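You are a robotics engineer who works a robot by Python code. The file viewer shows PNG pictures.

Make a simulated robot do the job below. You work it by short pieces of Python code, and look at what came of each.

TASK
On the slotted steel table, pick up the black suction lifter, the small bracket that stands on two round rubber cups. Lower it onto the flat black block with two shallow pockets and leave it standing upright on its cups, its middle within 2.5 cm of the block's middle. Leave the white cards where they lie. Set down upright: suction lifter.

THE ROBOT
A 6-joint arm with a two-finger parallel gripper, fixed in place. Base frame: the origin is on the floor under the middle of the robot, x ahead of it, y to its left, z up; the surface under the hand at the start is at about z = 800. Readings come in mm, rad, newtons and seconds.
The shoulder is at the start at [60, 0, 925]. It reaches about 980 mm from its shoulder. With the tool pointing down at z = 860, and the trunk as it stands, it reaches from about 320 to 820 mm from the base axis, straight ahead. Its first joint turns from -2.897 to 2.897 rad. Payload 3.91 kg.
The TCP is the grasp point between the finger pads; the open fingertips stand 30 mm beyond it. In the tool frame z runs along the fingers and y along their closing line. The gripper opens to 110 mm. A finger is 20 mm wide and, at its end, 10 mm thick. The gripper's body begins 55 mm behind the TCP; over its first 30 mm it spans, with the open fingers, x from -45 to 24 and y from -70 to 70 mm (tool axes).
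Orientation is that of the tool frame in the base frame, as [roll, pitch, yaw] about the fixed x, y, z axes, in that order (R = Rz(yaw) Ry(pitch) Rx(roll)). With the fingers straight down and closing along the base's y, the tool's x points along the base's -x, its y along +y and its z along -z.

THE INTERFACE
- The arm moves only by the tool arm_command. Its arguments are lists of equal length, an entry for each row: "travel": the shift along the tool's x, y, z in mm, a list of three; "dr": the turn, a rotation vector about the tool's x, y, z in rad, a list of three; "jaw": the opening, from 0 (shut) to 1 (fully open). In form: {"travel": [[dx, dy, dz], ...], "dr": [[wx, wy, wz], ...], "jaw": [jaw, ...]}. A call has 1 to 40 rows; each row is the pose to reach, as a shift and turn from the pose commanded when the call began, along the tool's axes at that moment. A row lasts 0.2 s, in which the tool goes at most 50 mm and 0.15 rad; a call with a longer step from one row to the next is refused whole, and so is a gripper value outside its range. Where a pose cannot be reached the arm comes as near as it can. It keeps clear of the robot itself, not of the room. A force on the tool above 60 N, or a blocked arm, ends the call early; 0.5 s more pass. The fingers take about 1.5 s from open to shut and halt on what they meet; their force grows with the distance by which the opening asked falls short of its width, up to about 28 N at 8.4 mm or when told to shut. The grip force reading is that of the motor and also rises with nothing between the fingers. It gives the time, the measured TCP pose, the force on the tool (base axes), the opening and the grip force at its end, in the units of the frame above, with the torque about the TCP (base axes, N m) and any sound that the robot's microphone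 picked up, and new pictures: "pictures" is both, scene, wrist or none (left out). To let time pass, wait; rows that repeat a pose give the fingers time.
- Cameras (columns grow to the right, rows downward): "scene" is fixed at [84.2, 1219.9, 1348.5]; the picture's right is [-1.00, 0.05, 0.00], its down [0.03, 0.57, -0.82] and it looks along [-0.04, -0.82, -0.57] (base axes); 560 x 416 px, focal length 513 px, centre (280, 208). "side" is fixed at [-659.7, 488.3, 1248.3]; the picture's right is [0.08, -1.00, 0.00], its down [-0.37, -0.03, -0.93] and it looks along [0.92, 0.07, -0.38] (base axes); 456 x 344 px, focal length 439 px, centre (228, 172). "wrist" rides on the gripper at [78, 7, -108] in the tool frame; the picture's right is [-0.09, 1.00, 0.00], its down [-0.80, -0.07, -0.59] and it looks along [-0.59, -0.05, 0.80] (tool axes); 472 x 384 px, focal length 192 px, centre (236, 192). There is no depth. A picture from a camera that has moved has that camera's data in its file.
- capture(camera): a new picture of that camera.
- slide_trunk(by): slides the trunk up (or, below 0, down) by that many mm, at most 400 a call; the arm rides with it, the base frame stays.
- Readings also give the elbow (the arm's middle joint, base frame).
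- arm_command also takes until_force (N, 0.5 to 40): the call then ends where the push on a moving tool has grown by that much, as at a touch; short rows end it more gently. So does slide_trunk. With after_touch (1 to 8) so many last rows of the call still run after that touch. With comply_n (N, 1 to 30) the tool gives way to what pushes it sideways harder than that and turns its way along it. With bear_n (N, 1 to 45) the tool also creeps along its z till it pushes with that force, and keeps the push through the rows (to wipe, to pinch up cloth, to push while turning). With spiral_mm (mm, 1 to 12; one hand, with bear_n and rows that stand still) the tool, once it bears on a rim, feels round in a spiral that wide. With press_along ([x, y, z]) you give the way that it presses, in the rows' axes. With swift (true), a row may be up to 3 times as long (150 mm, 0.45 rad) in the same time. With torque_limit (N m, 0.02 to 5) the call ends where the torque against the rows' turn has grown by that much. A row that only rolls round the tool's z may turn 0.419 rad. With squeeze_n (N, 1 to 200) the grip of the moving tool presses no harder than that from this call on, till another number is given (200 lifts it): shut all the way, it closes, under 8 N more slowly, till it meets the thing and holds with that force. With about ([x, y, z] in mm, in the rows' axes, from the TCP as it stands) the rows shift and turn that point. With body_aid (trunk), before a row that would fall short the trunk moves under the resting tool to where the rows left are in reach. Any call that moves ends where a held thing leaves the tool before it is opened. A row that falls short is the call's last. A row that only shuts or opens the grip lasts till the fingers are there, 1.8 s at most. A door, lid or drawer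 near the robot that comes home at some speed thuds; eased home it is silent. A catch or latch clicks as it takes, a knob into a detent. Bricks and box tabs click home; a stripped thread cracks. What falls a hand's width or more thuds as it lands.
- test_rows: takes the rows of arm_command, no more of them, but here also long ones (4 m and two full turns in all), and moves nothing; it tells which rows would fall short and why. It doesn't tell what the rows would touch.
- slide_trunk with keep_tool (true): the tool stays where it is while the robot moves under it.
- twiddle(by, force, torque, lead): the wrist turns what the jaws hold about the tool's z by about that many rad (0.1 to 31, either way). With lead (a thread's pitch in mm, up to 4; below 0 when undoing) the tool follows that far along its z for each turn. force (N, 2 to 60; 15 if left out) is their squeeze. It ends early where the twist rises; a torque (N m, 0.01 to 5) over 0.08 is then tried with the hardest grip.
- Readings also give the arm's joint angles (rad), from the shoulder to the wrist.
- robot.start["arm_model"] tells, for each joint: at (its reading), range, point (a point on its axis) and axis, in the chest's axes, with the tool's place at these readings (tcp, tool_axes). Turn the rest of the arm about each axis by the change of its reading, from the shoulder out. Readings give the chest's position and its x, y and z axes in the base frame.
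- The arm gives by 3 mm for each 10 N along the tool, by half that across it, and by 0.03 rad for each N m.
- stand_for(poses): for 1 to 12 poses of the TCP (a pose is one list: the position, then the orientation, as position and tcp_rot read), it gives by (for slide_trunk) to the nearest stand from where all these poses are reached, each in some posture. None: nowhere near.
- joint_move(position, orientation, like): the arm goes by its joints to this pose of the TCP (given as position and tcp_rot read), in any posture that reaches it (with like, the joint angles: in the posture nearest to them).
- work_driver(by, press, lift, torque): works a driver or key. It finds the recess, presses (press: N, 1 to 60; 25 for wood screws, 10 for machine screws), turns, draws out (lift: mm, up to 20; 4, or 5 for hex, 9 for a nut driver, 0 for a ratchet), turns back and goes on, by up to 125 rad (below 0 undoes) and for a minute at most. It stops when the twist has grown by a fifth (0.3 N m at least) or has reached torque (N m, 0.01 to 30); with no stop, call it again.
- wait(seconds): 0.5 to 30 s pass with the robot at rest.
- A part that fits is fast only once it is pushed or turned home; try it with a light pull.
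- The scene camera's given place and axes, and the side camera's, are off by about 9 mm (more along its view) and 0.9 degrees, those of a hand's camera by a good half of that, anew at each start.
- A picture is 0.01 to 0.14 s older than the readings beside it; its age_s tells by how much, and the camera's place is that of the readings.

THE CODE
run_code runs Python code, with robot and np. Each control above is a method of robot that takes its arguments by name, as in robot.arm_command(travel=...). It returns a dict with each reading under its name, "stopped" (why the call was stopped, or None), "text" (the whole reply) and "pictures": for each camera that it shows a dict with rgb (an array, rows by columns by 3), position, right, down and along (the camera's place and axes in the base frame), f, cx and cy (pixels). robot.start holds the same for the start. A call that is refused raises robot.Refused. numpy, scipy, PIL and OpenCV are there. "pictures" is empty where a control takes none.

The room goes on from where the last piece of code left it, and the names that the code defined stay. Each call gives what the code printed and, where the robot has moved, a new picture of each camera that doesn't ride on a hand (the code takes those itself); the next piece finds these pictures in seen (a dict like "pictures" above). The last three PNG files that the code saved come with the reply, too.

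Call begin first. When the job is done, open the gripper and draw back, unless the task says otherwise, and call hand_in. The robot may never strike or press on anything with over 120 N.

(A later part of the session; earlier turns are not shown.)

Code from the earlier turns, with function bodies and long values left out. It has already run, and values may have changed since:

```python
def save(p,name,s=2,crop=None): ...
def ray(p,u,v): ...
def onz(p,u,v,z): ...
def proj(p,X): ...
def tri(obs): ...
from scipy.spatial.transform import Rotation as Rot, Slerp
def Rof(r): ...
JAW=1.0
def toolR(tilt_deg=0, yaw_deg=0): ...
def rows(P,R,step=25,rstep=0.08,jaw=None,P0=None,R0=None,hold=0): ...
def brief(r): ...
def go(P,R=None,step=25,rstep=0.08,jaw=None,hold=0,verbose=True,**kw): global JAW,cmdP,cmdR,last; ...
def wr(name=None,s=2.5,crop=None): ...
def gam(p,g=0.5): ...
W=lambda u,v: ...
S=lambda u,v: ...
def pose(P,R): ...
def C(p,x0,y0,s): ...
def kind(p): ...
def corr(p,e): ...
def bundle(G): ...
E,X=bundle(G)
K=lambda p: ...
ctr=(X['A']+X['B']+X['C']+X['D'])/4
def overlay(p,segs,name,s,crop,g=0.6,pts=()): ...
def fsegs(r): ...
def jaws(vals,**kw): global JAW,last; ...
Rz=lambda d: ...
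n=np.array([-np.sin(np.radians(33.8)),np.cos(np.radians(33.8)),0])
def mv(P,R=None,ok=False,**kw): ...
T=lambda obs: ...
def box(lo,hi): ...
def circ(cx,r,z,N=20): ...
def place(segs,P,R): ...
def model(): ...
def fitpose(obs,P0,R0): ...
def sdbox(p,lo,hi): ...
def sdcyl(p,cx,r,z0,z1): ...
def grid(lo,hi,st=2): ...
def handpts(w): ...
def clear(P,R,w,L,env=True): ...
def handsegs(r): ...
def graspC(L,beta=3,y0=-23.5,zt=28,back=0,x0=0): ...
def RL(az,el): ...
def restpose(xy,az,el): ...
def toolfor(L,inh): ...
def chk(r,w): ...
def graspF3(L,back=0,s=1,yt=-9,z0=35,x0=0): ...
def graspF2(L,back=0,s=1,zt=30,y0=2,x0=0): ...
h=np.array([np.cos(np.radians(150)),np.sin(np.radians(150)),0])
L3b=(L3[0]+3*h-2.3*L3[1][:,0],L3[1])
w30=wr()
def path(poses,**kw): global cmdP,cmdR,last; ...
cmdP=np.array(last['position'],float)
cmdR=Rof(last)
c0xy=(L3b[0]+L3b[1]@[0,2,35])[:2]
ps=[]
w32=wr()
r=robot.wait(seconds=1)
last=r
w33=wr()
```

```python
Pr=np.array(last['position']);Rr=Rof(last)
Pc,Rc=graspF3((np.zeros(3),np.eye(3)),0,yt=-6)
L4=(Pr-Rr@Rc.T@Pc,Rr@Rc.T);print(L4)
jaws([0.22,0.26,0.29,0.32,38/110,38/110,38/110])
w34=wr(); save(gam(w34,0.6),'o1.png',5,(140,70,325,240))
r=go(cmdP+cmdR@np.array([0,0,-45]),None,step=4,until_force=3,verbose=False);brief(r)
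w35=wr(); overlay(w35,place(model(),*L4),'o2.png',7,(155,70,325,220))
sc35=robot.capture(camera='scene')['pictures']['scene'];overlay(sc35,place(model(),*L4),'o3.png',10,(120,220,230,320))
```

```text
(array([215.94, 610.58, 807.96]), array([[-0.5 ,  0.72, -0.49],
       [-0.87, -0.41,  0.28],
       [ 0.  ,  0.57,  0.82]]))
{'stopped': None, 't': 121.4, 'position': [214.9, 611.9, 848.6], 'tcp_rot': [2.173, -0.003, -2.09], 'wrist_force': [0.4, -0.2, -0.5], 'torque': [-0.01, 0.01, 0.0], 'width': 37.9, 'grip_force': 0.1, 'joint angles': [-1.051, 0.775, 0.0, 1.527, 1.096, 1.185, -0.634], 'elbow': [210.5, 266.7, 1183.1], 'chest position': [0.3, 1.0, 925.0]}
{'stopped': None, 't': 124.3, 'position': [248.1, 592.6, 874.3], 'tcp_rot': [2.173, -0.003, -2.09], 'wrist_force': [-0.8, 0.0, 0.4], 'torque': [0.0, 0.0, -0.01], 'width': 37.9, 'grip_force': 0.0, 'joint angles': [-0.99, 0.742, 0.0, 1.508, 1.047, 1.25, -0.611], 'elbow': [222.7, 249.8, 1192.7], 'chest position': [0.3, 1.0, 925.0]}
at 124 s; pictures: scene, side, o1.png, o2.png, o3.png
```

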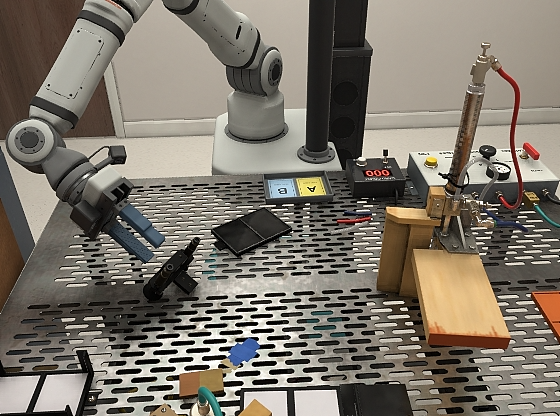

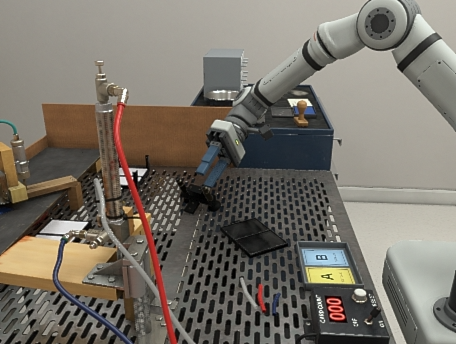

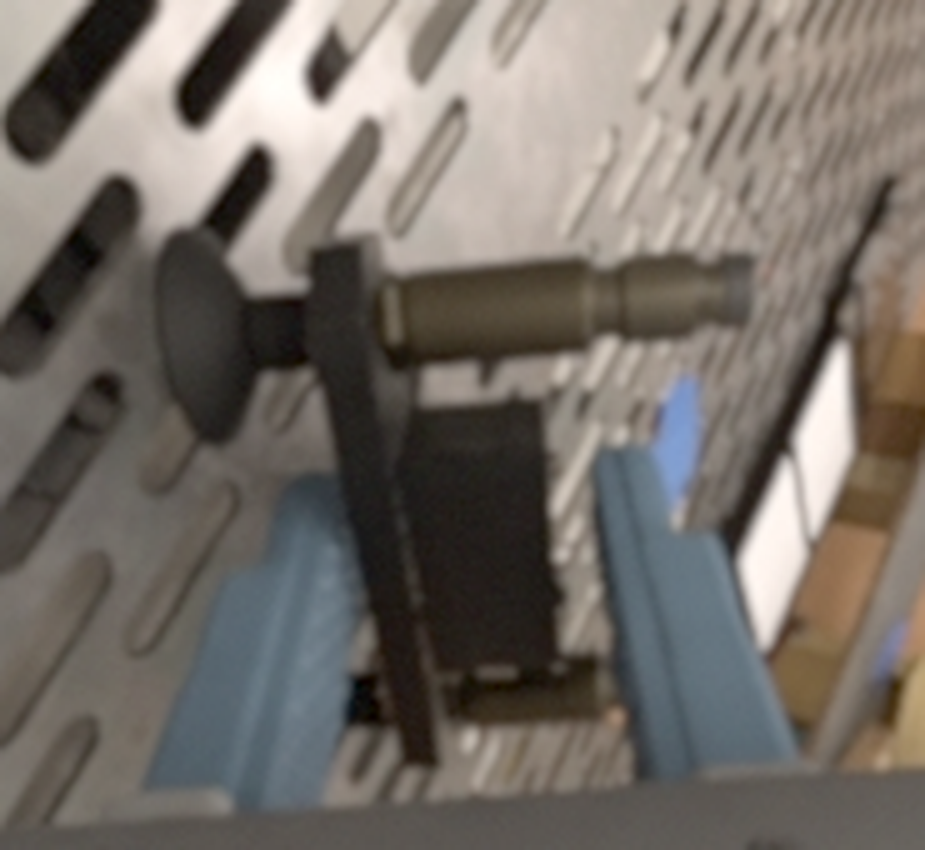

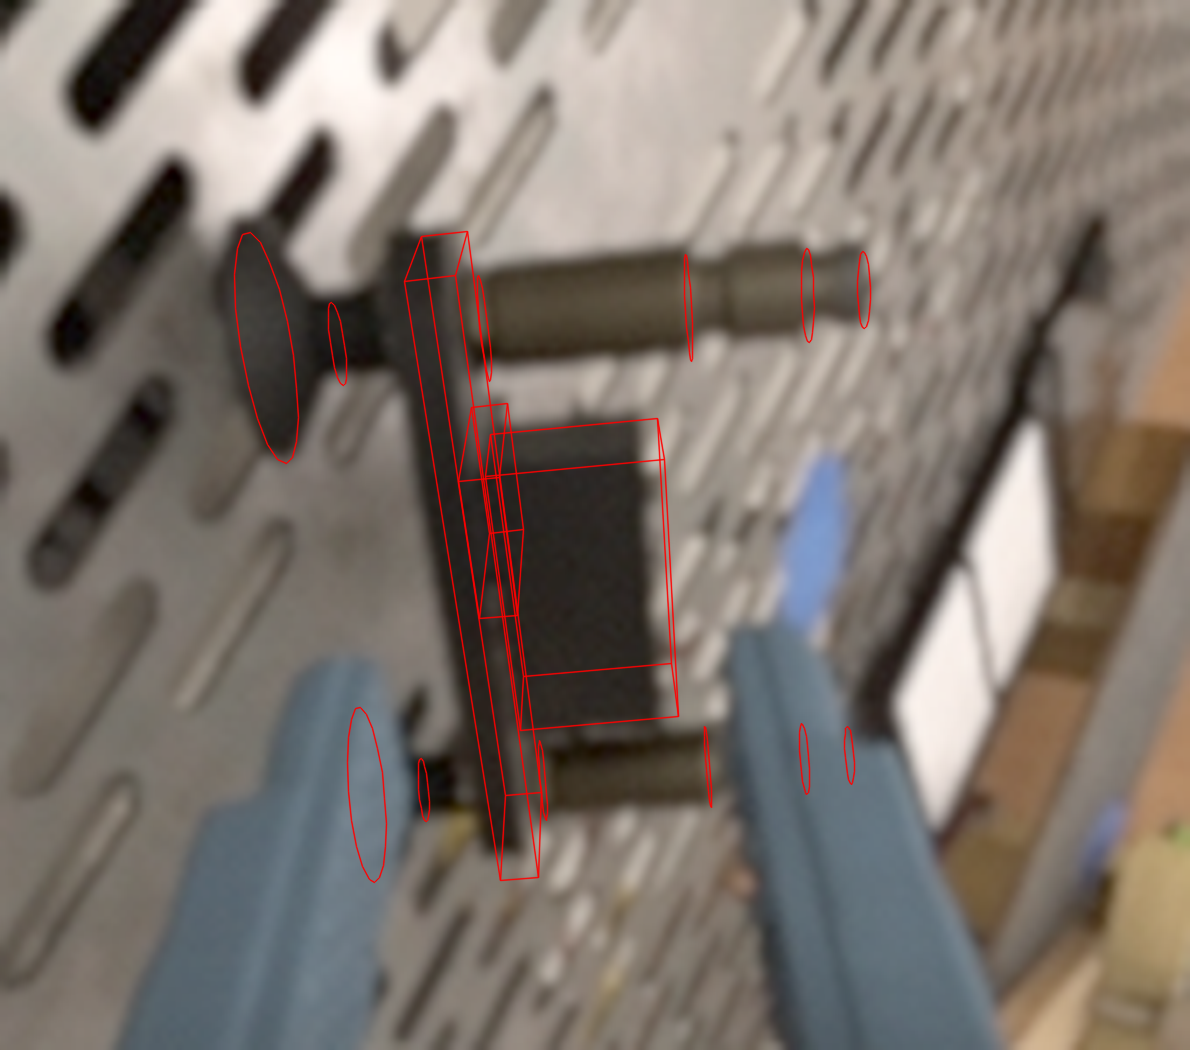

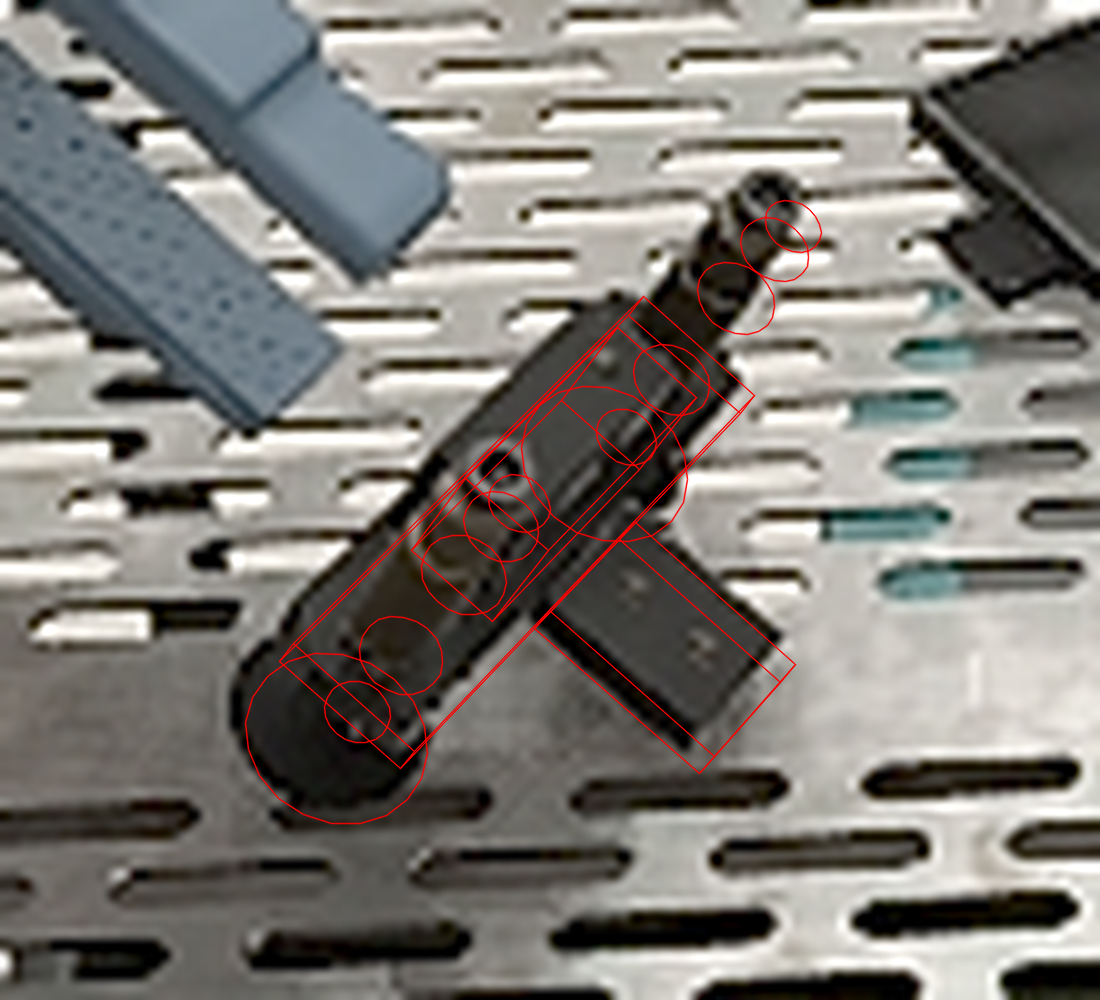

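```python
L4b=(L4[0]-3.5*h,L4[1])
mv([255,588,940],None,step=15,jaw=32/110)
P,R=graspF2(L4b,55)
mv([205,620,955],toolR(0,-30),step=15,rstep=0.1)
mv(P+[0,0,20],R,step=12,rstep=0.08)
mv(P,R,step=6,until_force=5)
w36=wr(); overlay(w36,place(model(),*L4b)+handsegs(last),'o2.png',7,(155,50,325,220))
save(gam(w36,0.5),'o1.png',7,(155,50,325,220))
```

```text
{'stopped': None, 't': 125.9, 'position': [253.1, 589.0, 940.0], 'tcp_rot': [2.173, -0.004, -2.09], 'wrist_force': [-0.3, -0.2, 0.3], 'torque': [0.02, 0.02, 0.0], 'width': 32.3, 'grip_force': 0.1, 'joint angles': [-0.977, 0.658, 0.0, 1.464, 1.011, 1.325, -0.501], 'elbow': [214.1, 230.4, 1219.1], 'chest position': [0.2, 1.0, 925.0]}
{'stopped': None, 't': 128.5, 'position': [205.8, 619.8, 955.0], 'tcp_rot': [-3.136, 0.006, -2.097], 'wrist_force': [-0.1, -0.2, -0.1], 'torque': [-0.02, -0.01, 0.0], 'width': 32.3, 'grip_force': 0.1, 'joint angles': [-1.34, 0.637, 0.0, 1.208, -0.007, 1.293, 0.298], 'elbow': [121.0, 261.0, 1227.5], 'chest position': [0.1, 1.1, 925.0]}
{'stopped': None, 't': 130.6, 'position': [162.3, 638.6, 922.0], 'tcp_rot': [-2.539, -0.008, -2.092], 'wrist_force': [-0.1, 0.3, 0.4], 'torque': [0.01, 0.01, 0.0], 'width': 32.3, 'grip_force': 0.1, 'joint angles': [-1.566, 0.873, 0.0, 0.965, -0.511, 1.627, 0.569], 'elbow': [60.5, 333.6, 1153.1], 'chest position': [0.3, 1.1, 925.1]}
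{'stopped': None, 't': 131.8, 'position': [165.5, 640.8, 904.9], 'tcp_rot': [-2.541, -0.003, -2.082], 'wrist_force': [0.6, -0.4, 0.0], 'torque': [0.01, 0.0, 0.02], 'width': 32.3, 'grip_force': 0.0, 'joint angles': [-1.562, 0.881, 0.0, 0.995, -0.515, 1.583, 0.581], 'elbow': [63.8, 334.9, 1150.8], 'chest position': [0.3, 1.2, 925.0]}
at 132 s; pictures: scene, side, o2.png, o1.png
```

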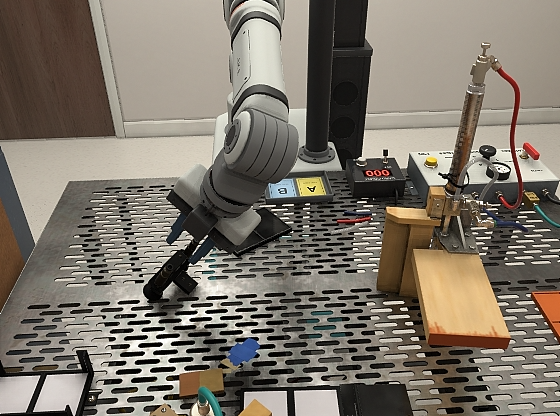

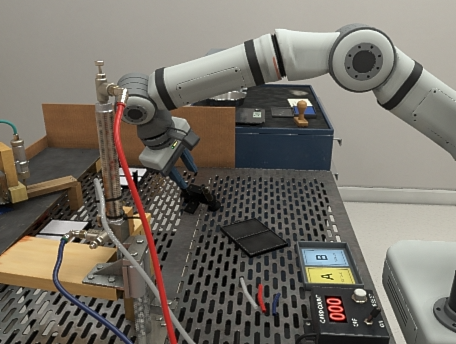

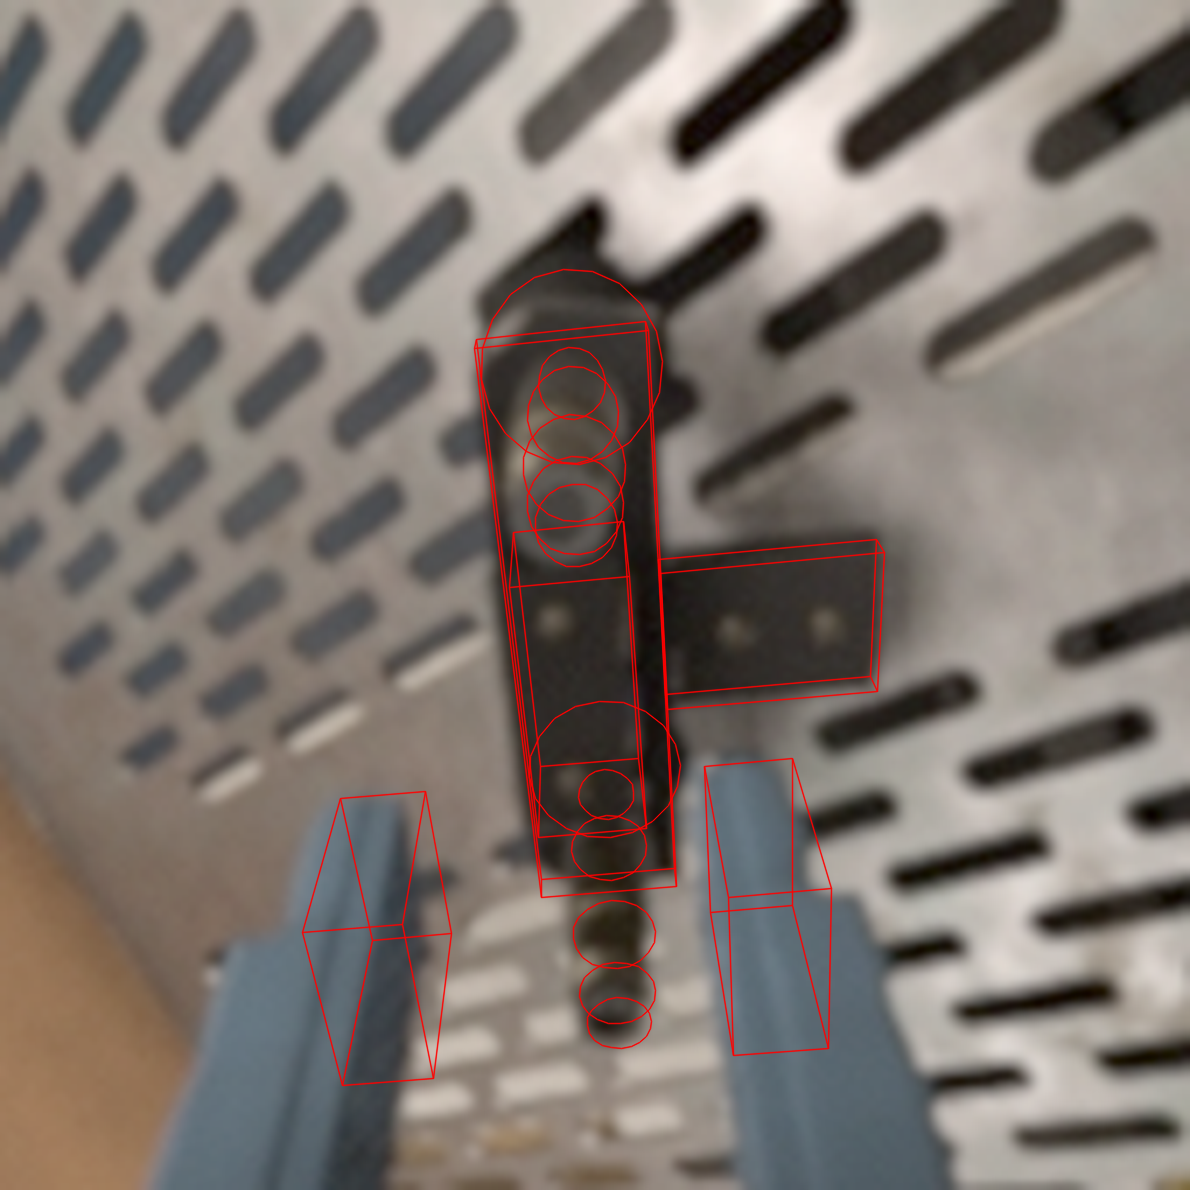

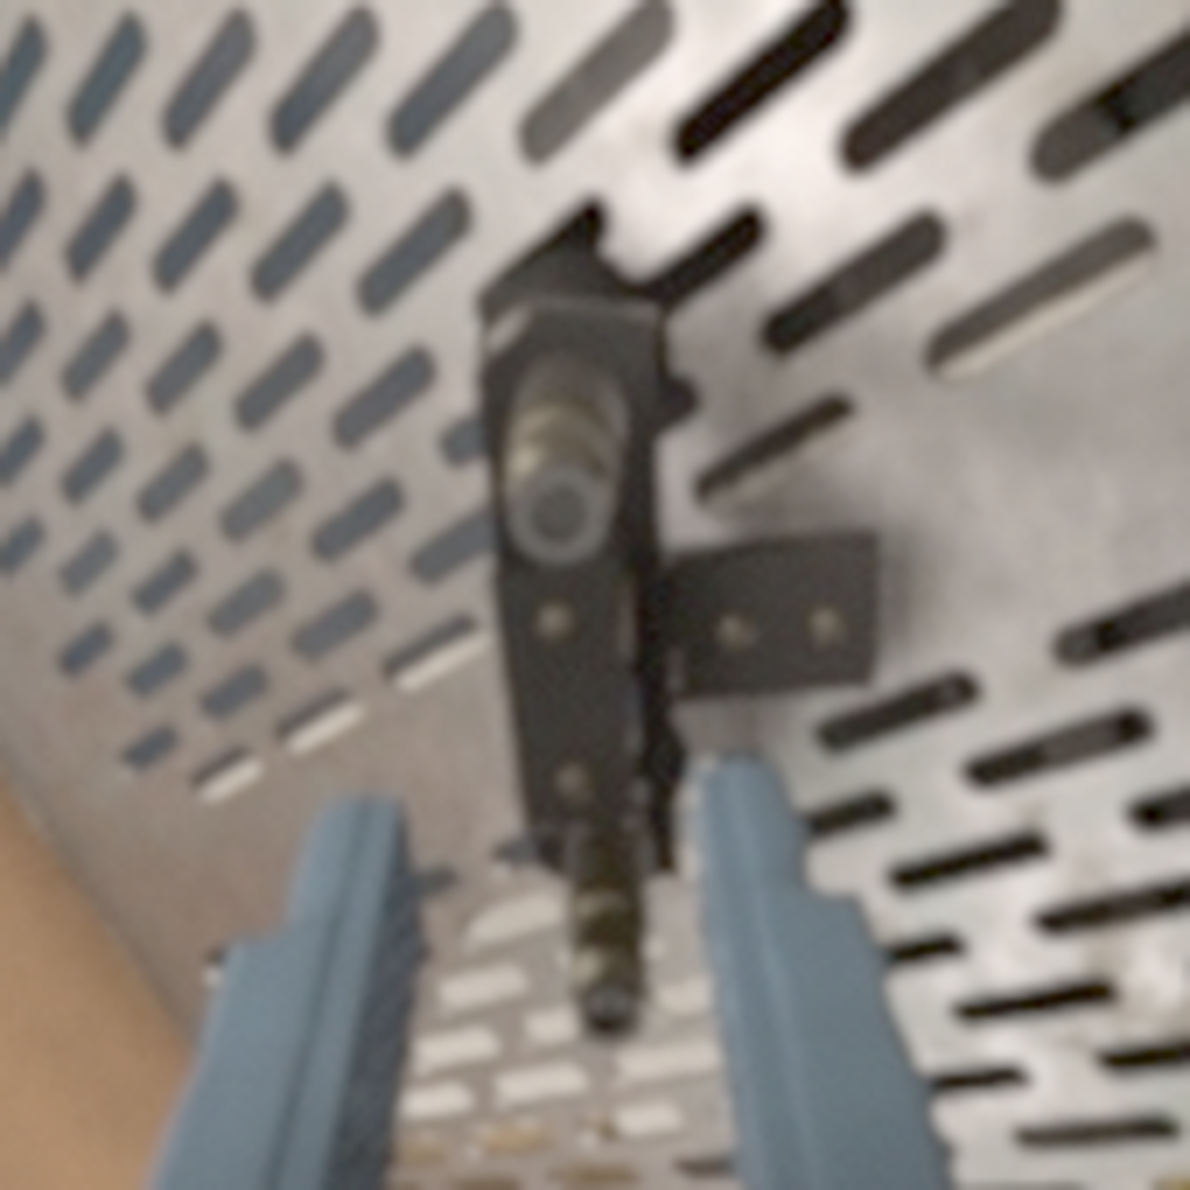

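```python
Rn=Rot.from_rotvec(-np.radians(1.2)*L4b[1][:,0]).as_matrix()@cmdR
print((Rn[:,2]),cmdR[:,2])
r=go(cmdP+L4b[1]@np.array([1.2,0,-54]),Rn,step=4,until_force=3,verbose=False);brief(r)
w37=wr(); save(gam(w37,0.5),'o1.png',6,(140,80,325,250))
save(gam(robot.capture(camera='side')['pictures']['side'],0.6),'o3.png',10,(145,135,245,230))
```

```text
[ 0.48 -0.27 -0.84] [ 0.49 -0.28 -0.82]
{'stopped': None, 't': 135.1, 'position': [190.9, 625.2, 862.5], 'tcp_rot': [-2.564, -0.002, -2.083], 'wrist_force': [0.2, 0.5, -0.5], 'torque': [0.0, 0.01, 0.04], 'width': 32.3, 'grip_force': 0.2, 'joint angles': [-1.52, 0.867, 0.0, 1.136, -0.515, 1.442, 0.609], 'elbow': [76.7, 328.0, 1154.2], 'chest position': [0.1, 1.0, 925.0]}
at 135 s; pictures: scene, side, o1.png, o3.png
```

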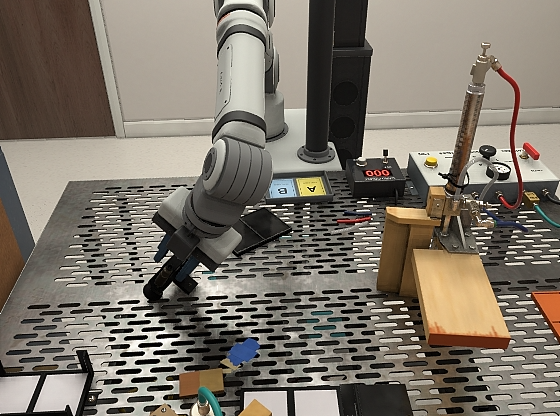

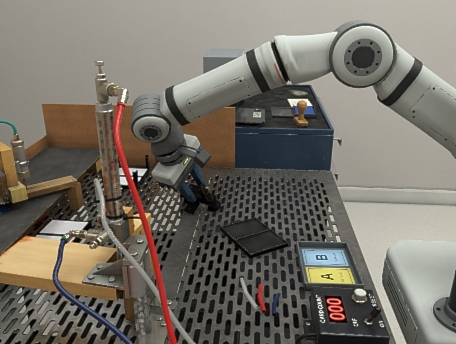

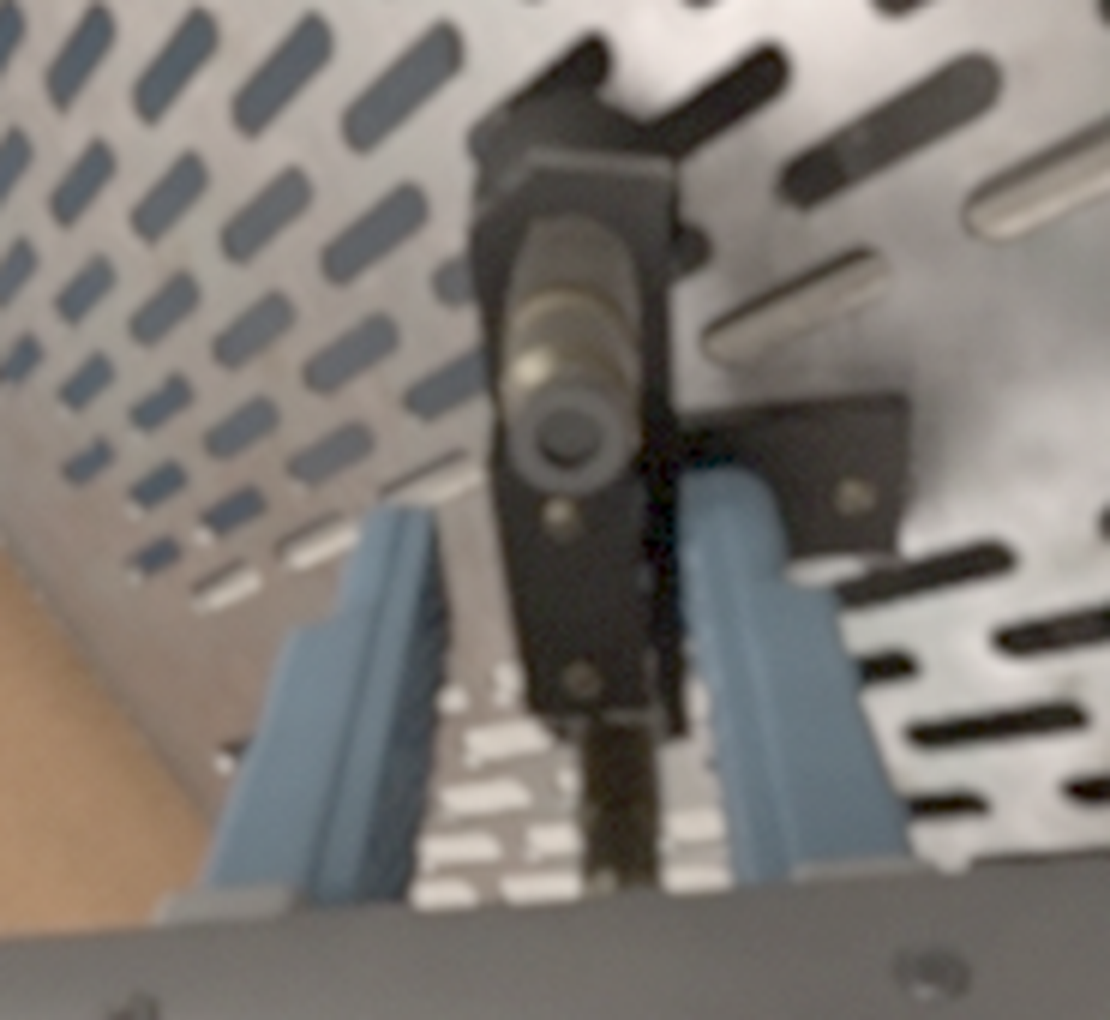

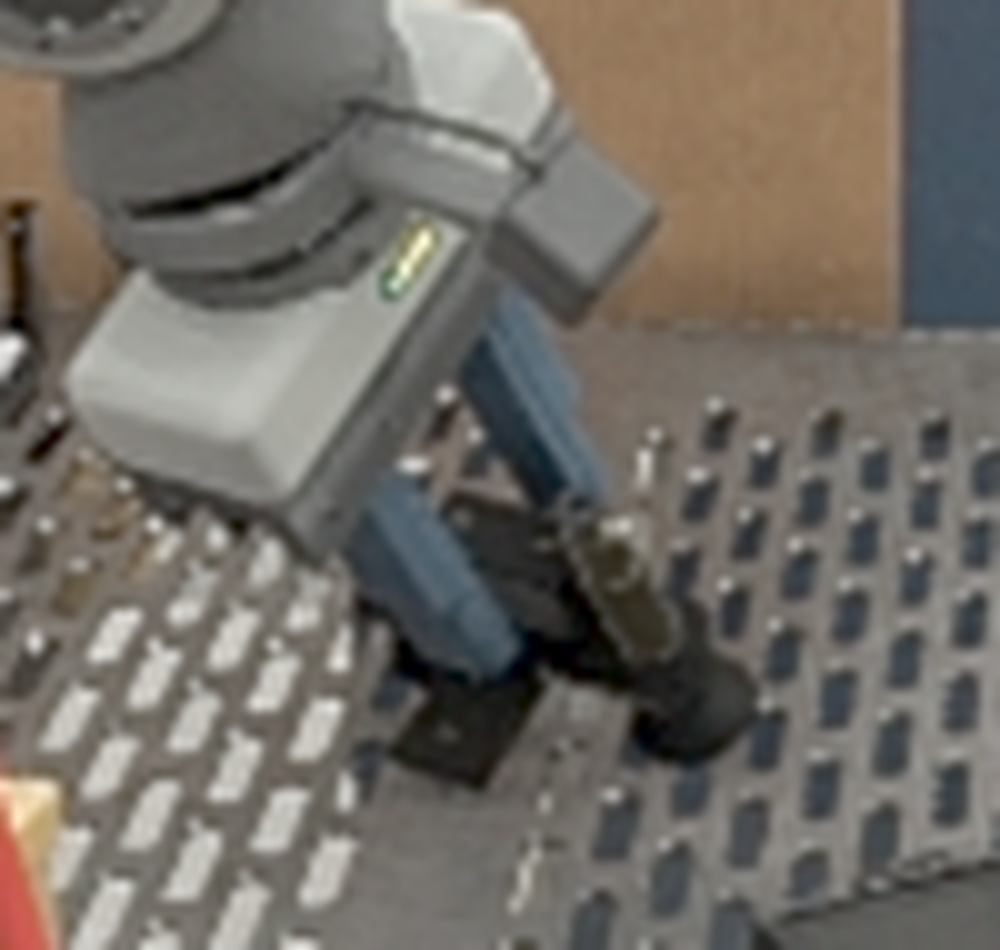

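```python
r=go(cmdP+L4b[1]@np.array([0,-1.2,-1.5]),None,step=1,until_force=3,verbose=False);brief(r)
jaws([0.25,0.21,0.18,0.15,0.1,0.05,0.05,0.05])
g3=dict(last)
w38=wr(); save(gam(w38,0.5),'o1.png',6,(140,80,325,250))
if 13<last['width']<20:
    r=go(cmdP+[0,0,12],None,step=3,verbose=False);brief(r);chk(r,g3['width'])
    w39=wr(); save(gam(w39,0.5),'o2.png',6,(140,80,325,250))
```

```text
{'stopped': None, 't': 135.8, 'position': [192.1, 625.4, 859.3], 'tcp_rot': [-2.562, -0.001, -2.083], 'wrist_force': [-0.1, -0.1, -0.7], 'torque': [0.01, -0.01, -0.03], 'width': 32.3, 'grip_force': 0.0, 'joint angles': [-1.52, 0.869, 0.0, 1.141, -0.517, 1.436, 0.611], 'elbow': [74.7, 331.1, 1153.9], 'chest position': [0.2, 1.0, 925.0]}
{'stopped': None, 't': 137.8, 'position': [192.0, 625.8, 858.9], 'tcp_rot': [-2.564, -0.002, -2.082], 'wrist_force': [0.5, -0.6, 1.2], 'torque': [0.01, 0.02, -0.01], 'width': 17.7, 'grip_force': 27.0, 'joint angles': [-1.52, 0.869, 0.0, 1.14, -0.515, 1.436, 0.611], 'elbow': [78.7, 328.4, 1155.9], 'chest position': [0.2, 1.0, 925.0]}
{'stopped': None, 't': 139.2, 'position': [191.7, 625.6, 871.5], 'tcp_rot': [-2.564, -0.002, -2.082], 'wrist_force': [-0.1, -0.6, -0.8], 'torque': [0.02, 0.0, 0.04], 'width': 17.7, 'grip_force': 26.9, 'joint angles': [-1.52, 0.857, 0.0, 1.127, -0.513, 1.457, 0.6], 'elbow': [74.7, 327.1, 1160.0], 'chest position': [0.2, 1.1, 925.0]}
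at 139 s; pictures: scene, side, o1.png, o2.png
```

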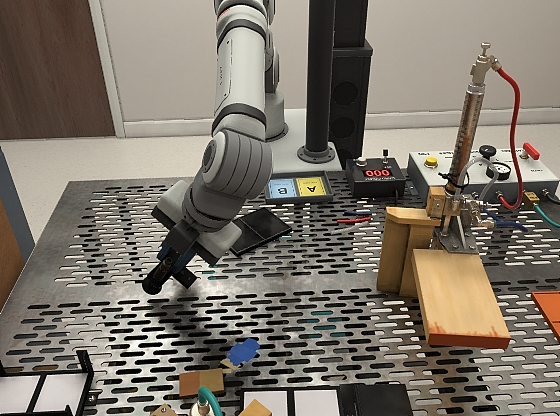

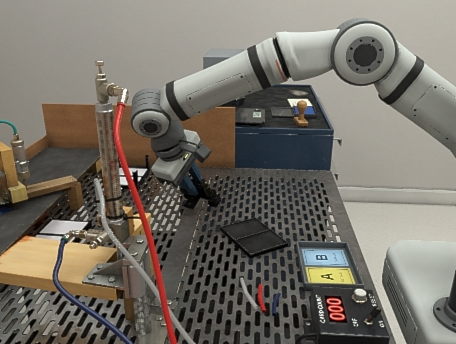

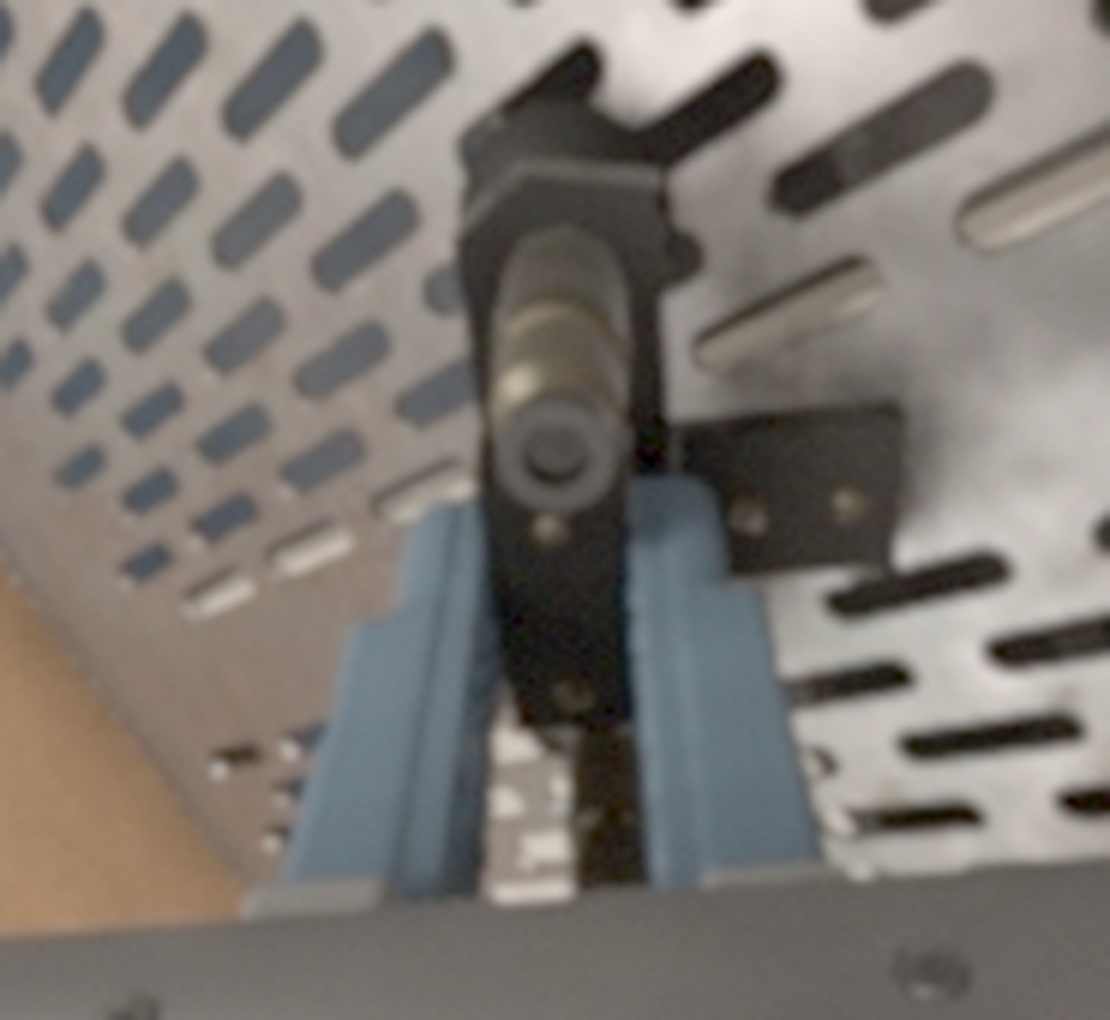

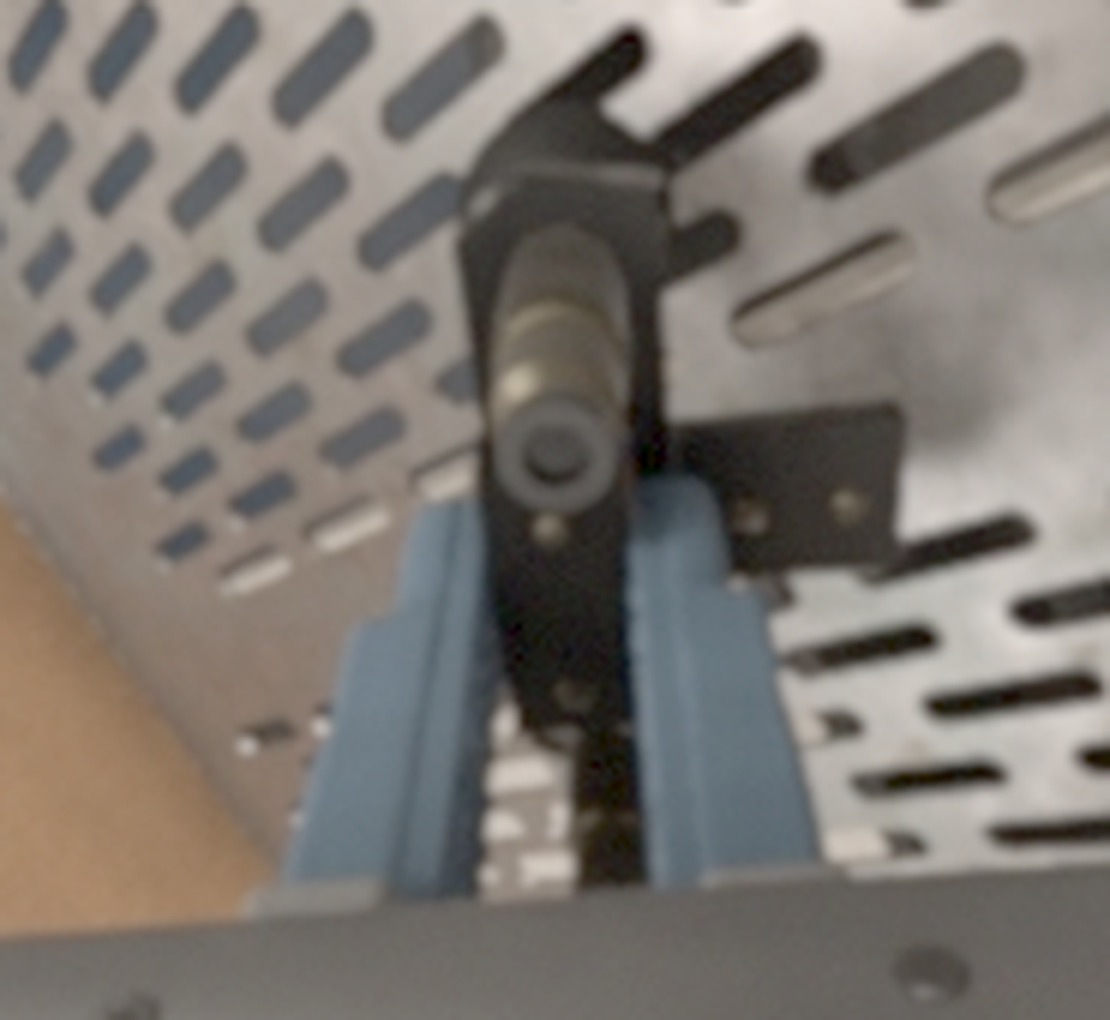

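```python
Rf=toolR(0,-56.2)
r=go(cmdP+[0,0,5],None,step=3,verbose=False);chk(r,17.7)
r=mv([195,610,885],Rf,step=5,rstep=0.04);chk(r,17.7)
Pf=np.array([ctr[0],ctr[1],0])-8*n
r=mv(Pf+[0,0,885],Rf,step=7);chk(r,17.7)
def Lfrom(r,inh):
    P=np.array(r['position']);R=Rof(r);return P+R@inh[0],R@inh[1]
Pc,Rc=graspF2((np.zeros(3),np.eye(3)),0,zt=30);inh3=(-Rc.T@Pc,Rc.T)
blk=[(X[a],X[b]) for a,b in ['AB','BC','CD','DA']]+[(X['dn'],X['df'])]
L5=Lfrom(last,inh3)
w40=wr(); overlay(w40,place(model(),*L5)+blk,'o1.png',6,(140,40,330,230))
sc40=robot.capture(camera='scene')['pictures']['scene'];overlay(sc40,place(model(),*L5)+blk,'o2.png',10,(200,160,305,265))
sd40=robot.capture(camera='side')['pictures']['side'];overlay(sd40,place(model(),*L5)+blk,'o3.png',10,(205,165,305,265))
```

```text
{'stopped': None, 't': 144.3, 'position': [194.3, 610.2, 884.7], 'tcp_rot': [3.141, 0.005, -2.554], 'wrist_force': [0.3, 0.3, -0.9], 'torque': [0.0, 0.02, 0.0], 'width': 17.7, 'grip_force': 27.2, 'joint angles': [-1.354, 0.658, 0.0, 1.367, -0.005, 1.114, 0.768], 'elbow': [117.0, 266.3, 1220.0], 'chest position': [0.2, 0.9, 925.0]}
{'stopped': None, 't': 149.5, 'position': [87.9, 485.2, 884.9], 'tcp_rot': [-3.139, -0.007, -2.553], 'wrist_force': [-0.5, 0.0, -1.2], 'torque': [0.02, 0.0, 0.0], 'width': 17.7, 'grip_force': 27.2, 'joint angles': [-1.513, 0.346, 0.0, 1.888, 0.003, 0.911, 0.922], 'elbow': [69.3, 170.7, 1287.8], 'chest position': [0.1, 0.9, 925.0]}
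at 149 s; pictures: scene, side, o1.png, o2.png, o3.png
```

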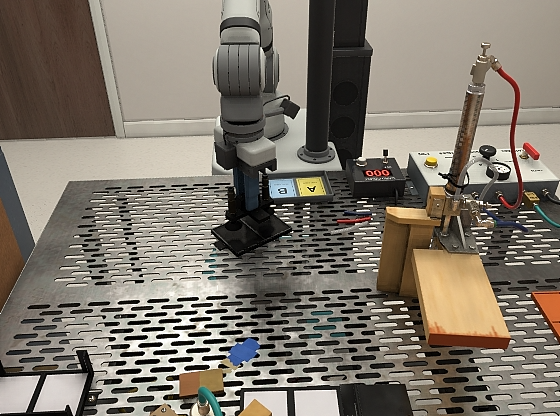

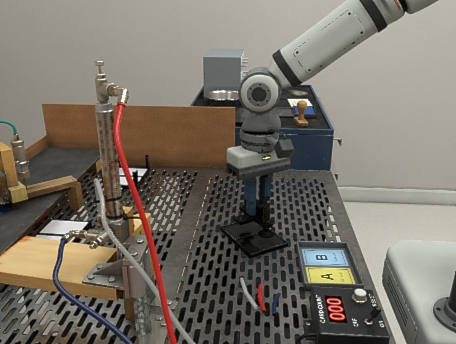

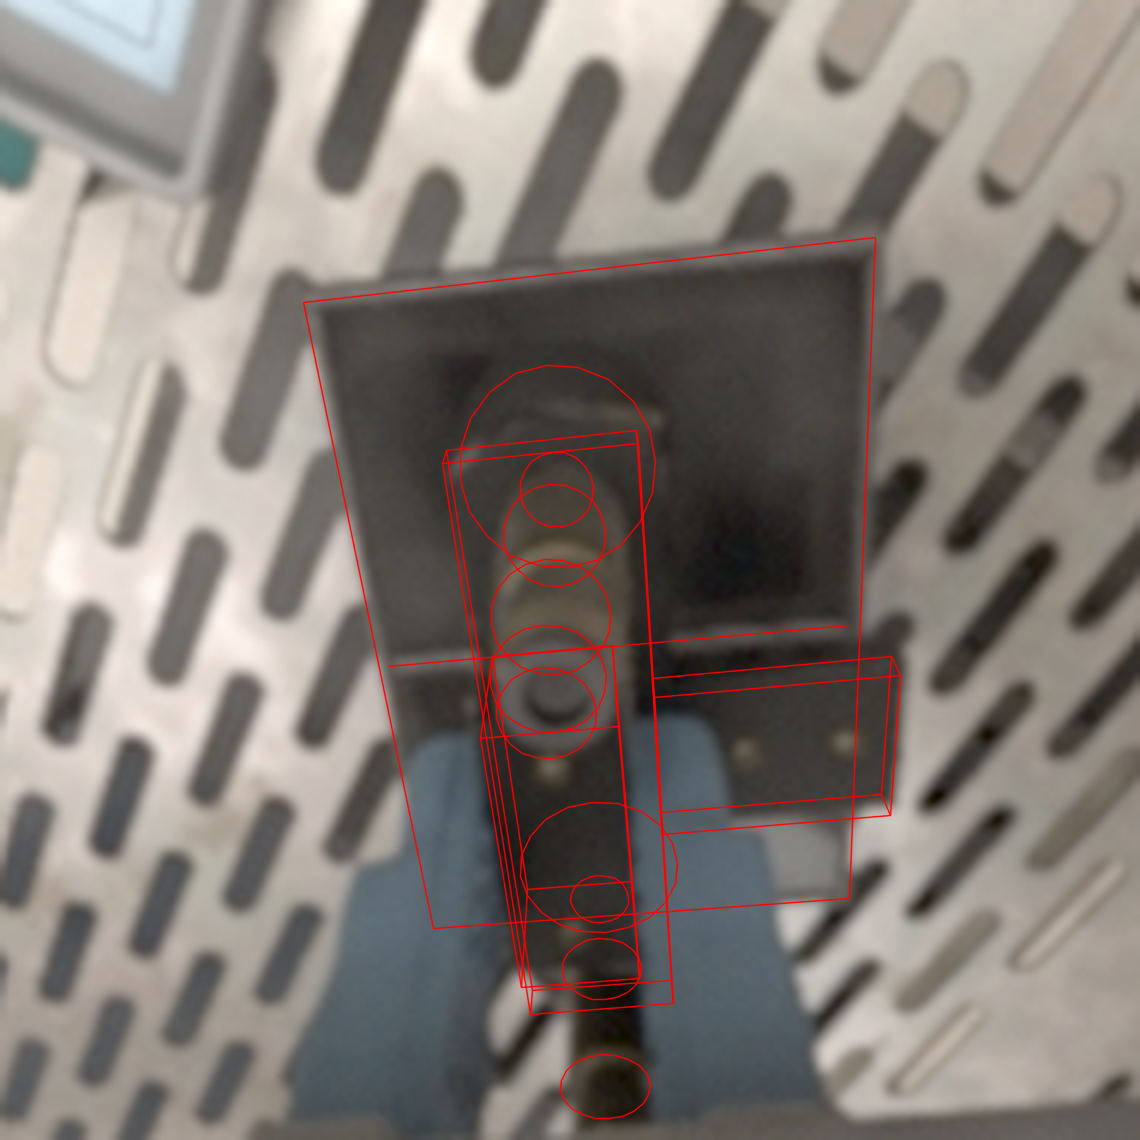

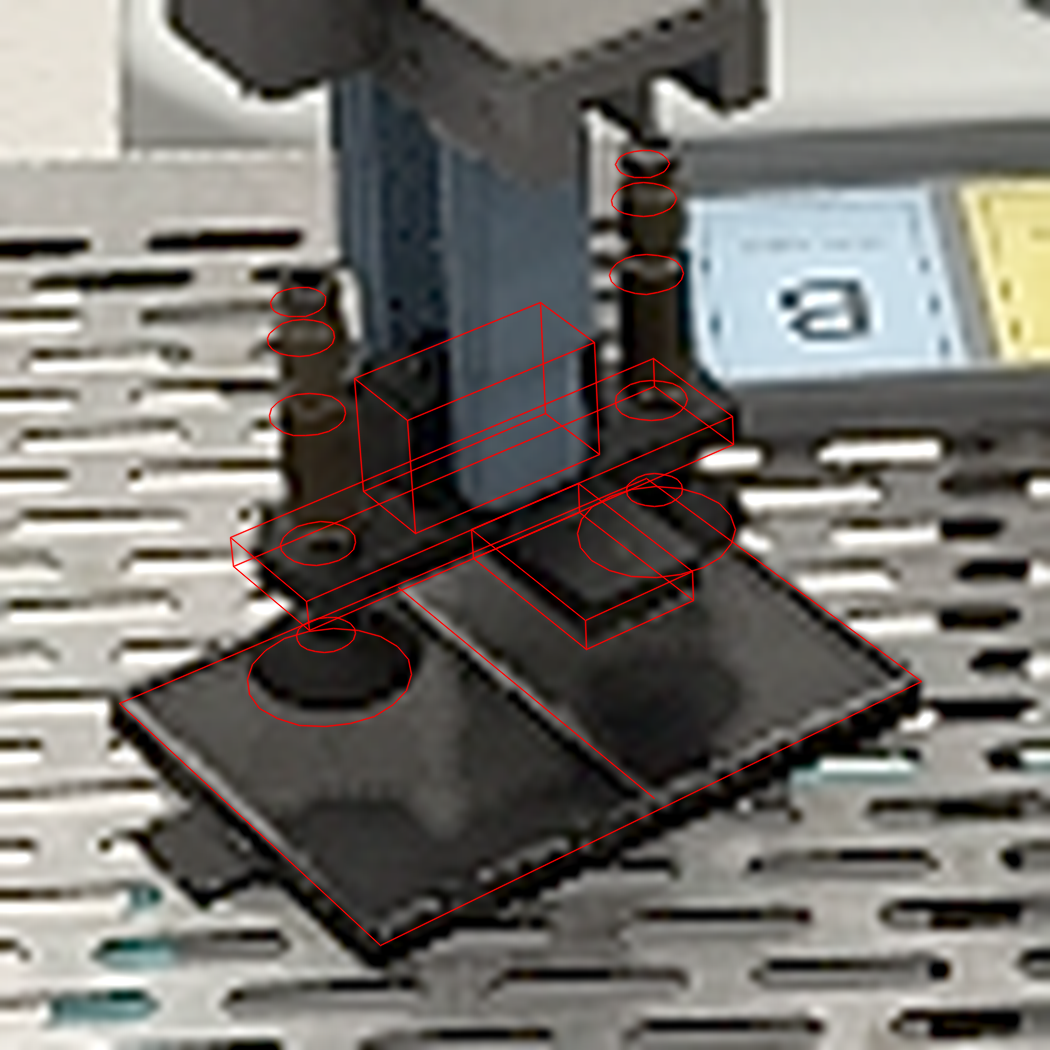

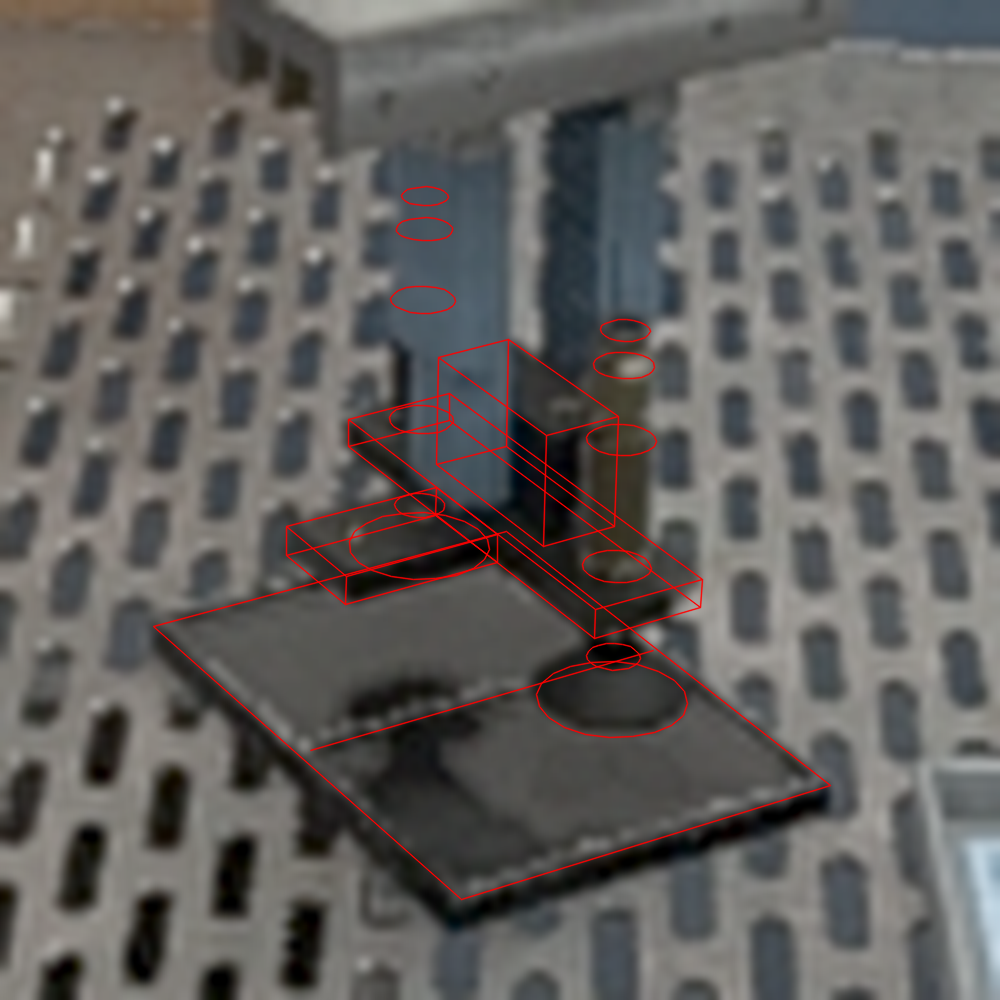

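```python
r=go(cmdP+cmdR@np.array([-1.2,0,0])+[0,0,-13],None,step=2.5,until_force=3,verbose=False);brief(r)
if not r['stopped']:
    r=go(cmdP+[0,0,-13],None,step=0.6,until_force=2.5,verbose=False);brief(r)
r=robot.wait(seconds=1);brief(r);last=r
w41=wr(); save(gam(w41,0.5),'o1.png',6,(140,40,330,230))
sc41=robot.capture(camera='scene')['pictures']['scene'];save(gam(sc41,0.55),'o2.png',10,(200,165,305,265))
sd41=robot.capture(camera='side')['pictures']['side'];save(gam(sd41,0.55),'o3.png',10,(205,170,305,265))
```

```text
{'stopped': None, 't': 151.1, 'position': [89.2, 485.5, 871.4], 'tcp_rot': [-3.137, -0.007, -2.554], 'wrist_force': [-0.3, -1.4, -0.9], 'torque': [0.03, 0.0, -0.02], 'width': 17.7, 'grip_force': 26.8, 'joint angles': [-1.51, 0.367, 0.0, 1.897, 0.003, 0.883, 0.92], 'elbow': [71.9, 180.0, 1285.4], 'chest position': [0.2, 1.1, 925.0]}
!! t: 154.2
position: [88.6, 484.7, 865.0]
tcp_rot: [-3.137, -0.005, -2.554]
wrist_force: [0.9, -0.2, 0.5]
torque: [0.05, -0.09, -0.03]
width: 17.7
grip_force: 26.5
joint angles: [-1.511, 0.375, 0.0, 1.908, 0.0, 0.864, 0.922]
elbow: [68.2, 179.4, 1282.8]
joints allow a turn about the tool's z of: [2.094, -3.84]
trunk travel left (down, up): [-350.0, 260.0]
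chest position: [0.2, 1.0, 925.0]
chest axes: [[1.0, 0.0, 0.0], [0.0, 1.0, 0.0], [0.0, 0.0, 1.0]]
stopped in row 13: the force on the tool changed by as much as was asked; the commanded pose now lies on the row's line, as far along as the tool got
{'stopped': "stopped in row 13: the force on the tool changed by as much as was asked; the commanded pose now lies on the row's line, as far along as the tool got", 't': 154.2, 'position': [88.6, 484.7, 865.0], 'tcp_rot': [-3.137, -0.005, -2.554], 'wrist_force': [0.9, -0.2, 0.5], 'torque': [0.05, -0.09, -0.03], 'width': 17.7, 'grip_force': 26.5, 'joint angles': [-1.511, 0.375, 0.0, 1.908, 0.0, 0.864, 0.922], 'elbow': [68.2, 179.4, 1282.8], 'chest position': [0.2, 1.0, 925.0]}
{'stopped': None, 't': 155.2, 'position': [88.5, 484.8, 865.1], 'tcp_rot': [-3.137, -0.005, -2.554], 'wrist_force': [-0.2, 0.2, -0.1], 'torque': [0.01, -0.09, -0.03], 'width': 17.7, 'grip_force': 26.9, 'joint angles': [-1.511, 0.375, 0.0, 1.908, 0.002, 0.864, 0.922], 'elbow': [68.2, 179.4, 1282.8], 'chest position': [0.2, 1.0, 925.0]}
at 155 s; pictures: scene, side, o1.png, o2.png, o3.png
```

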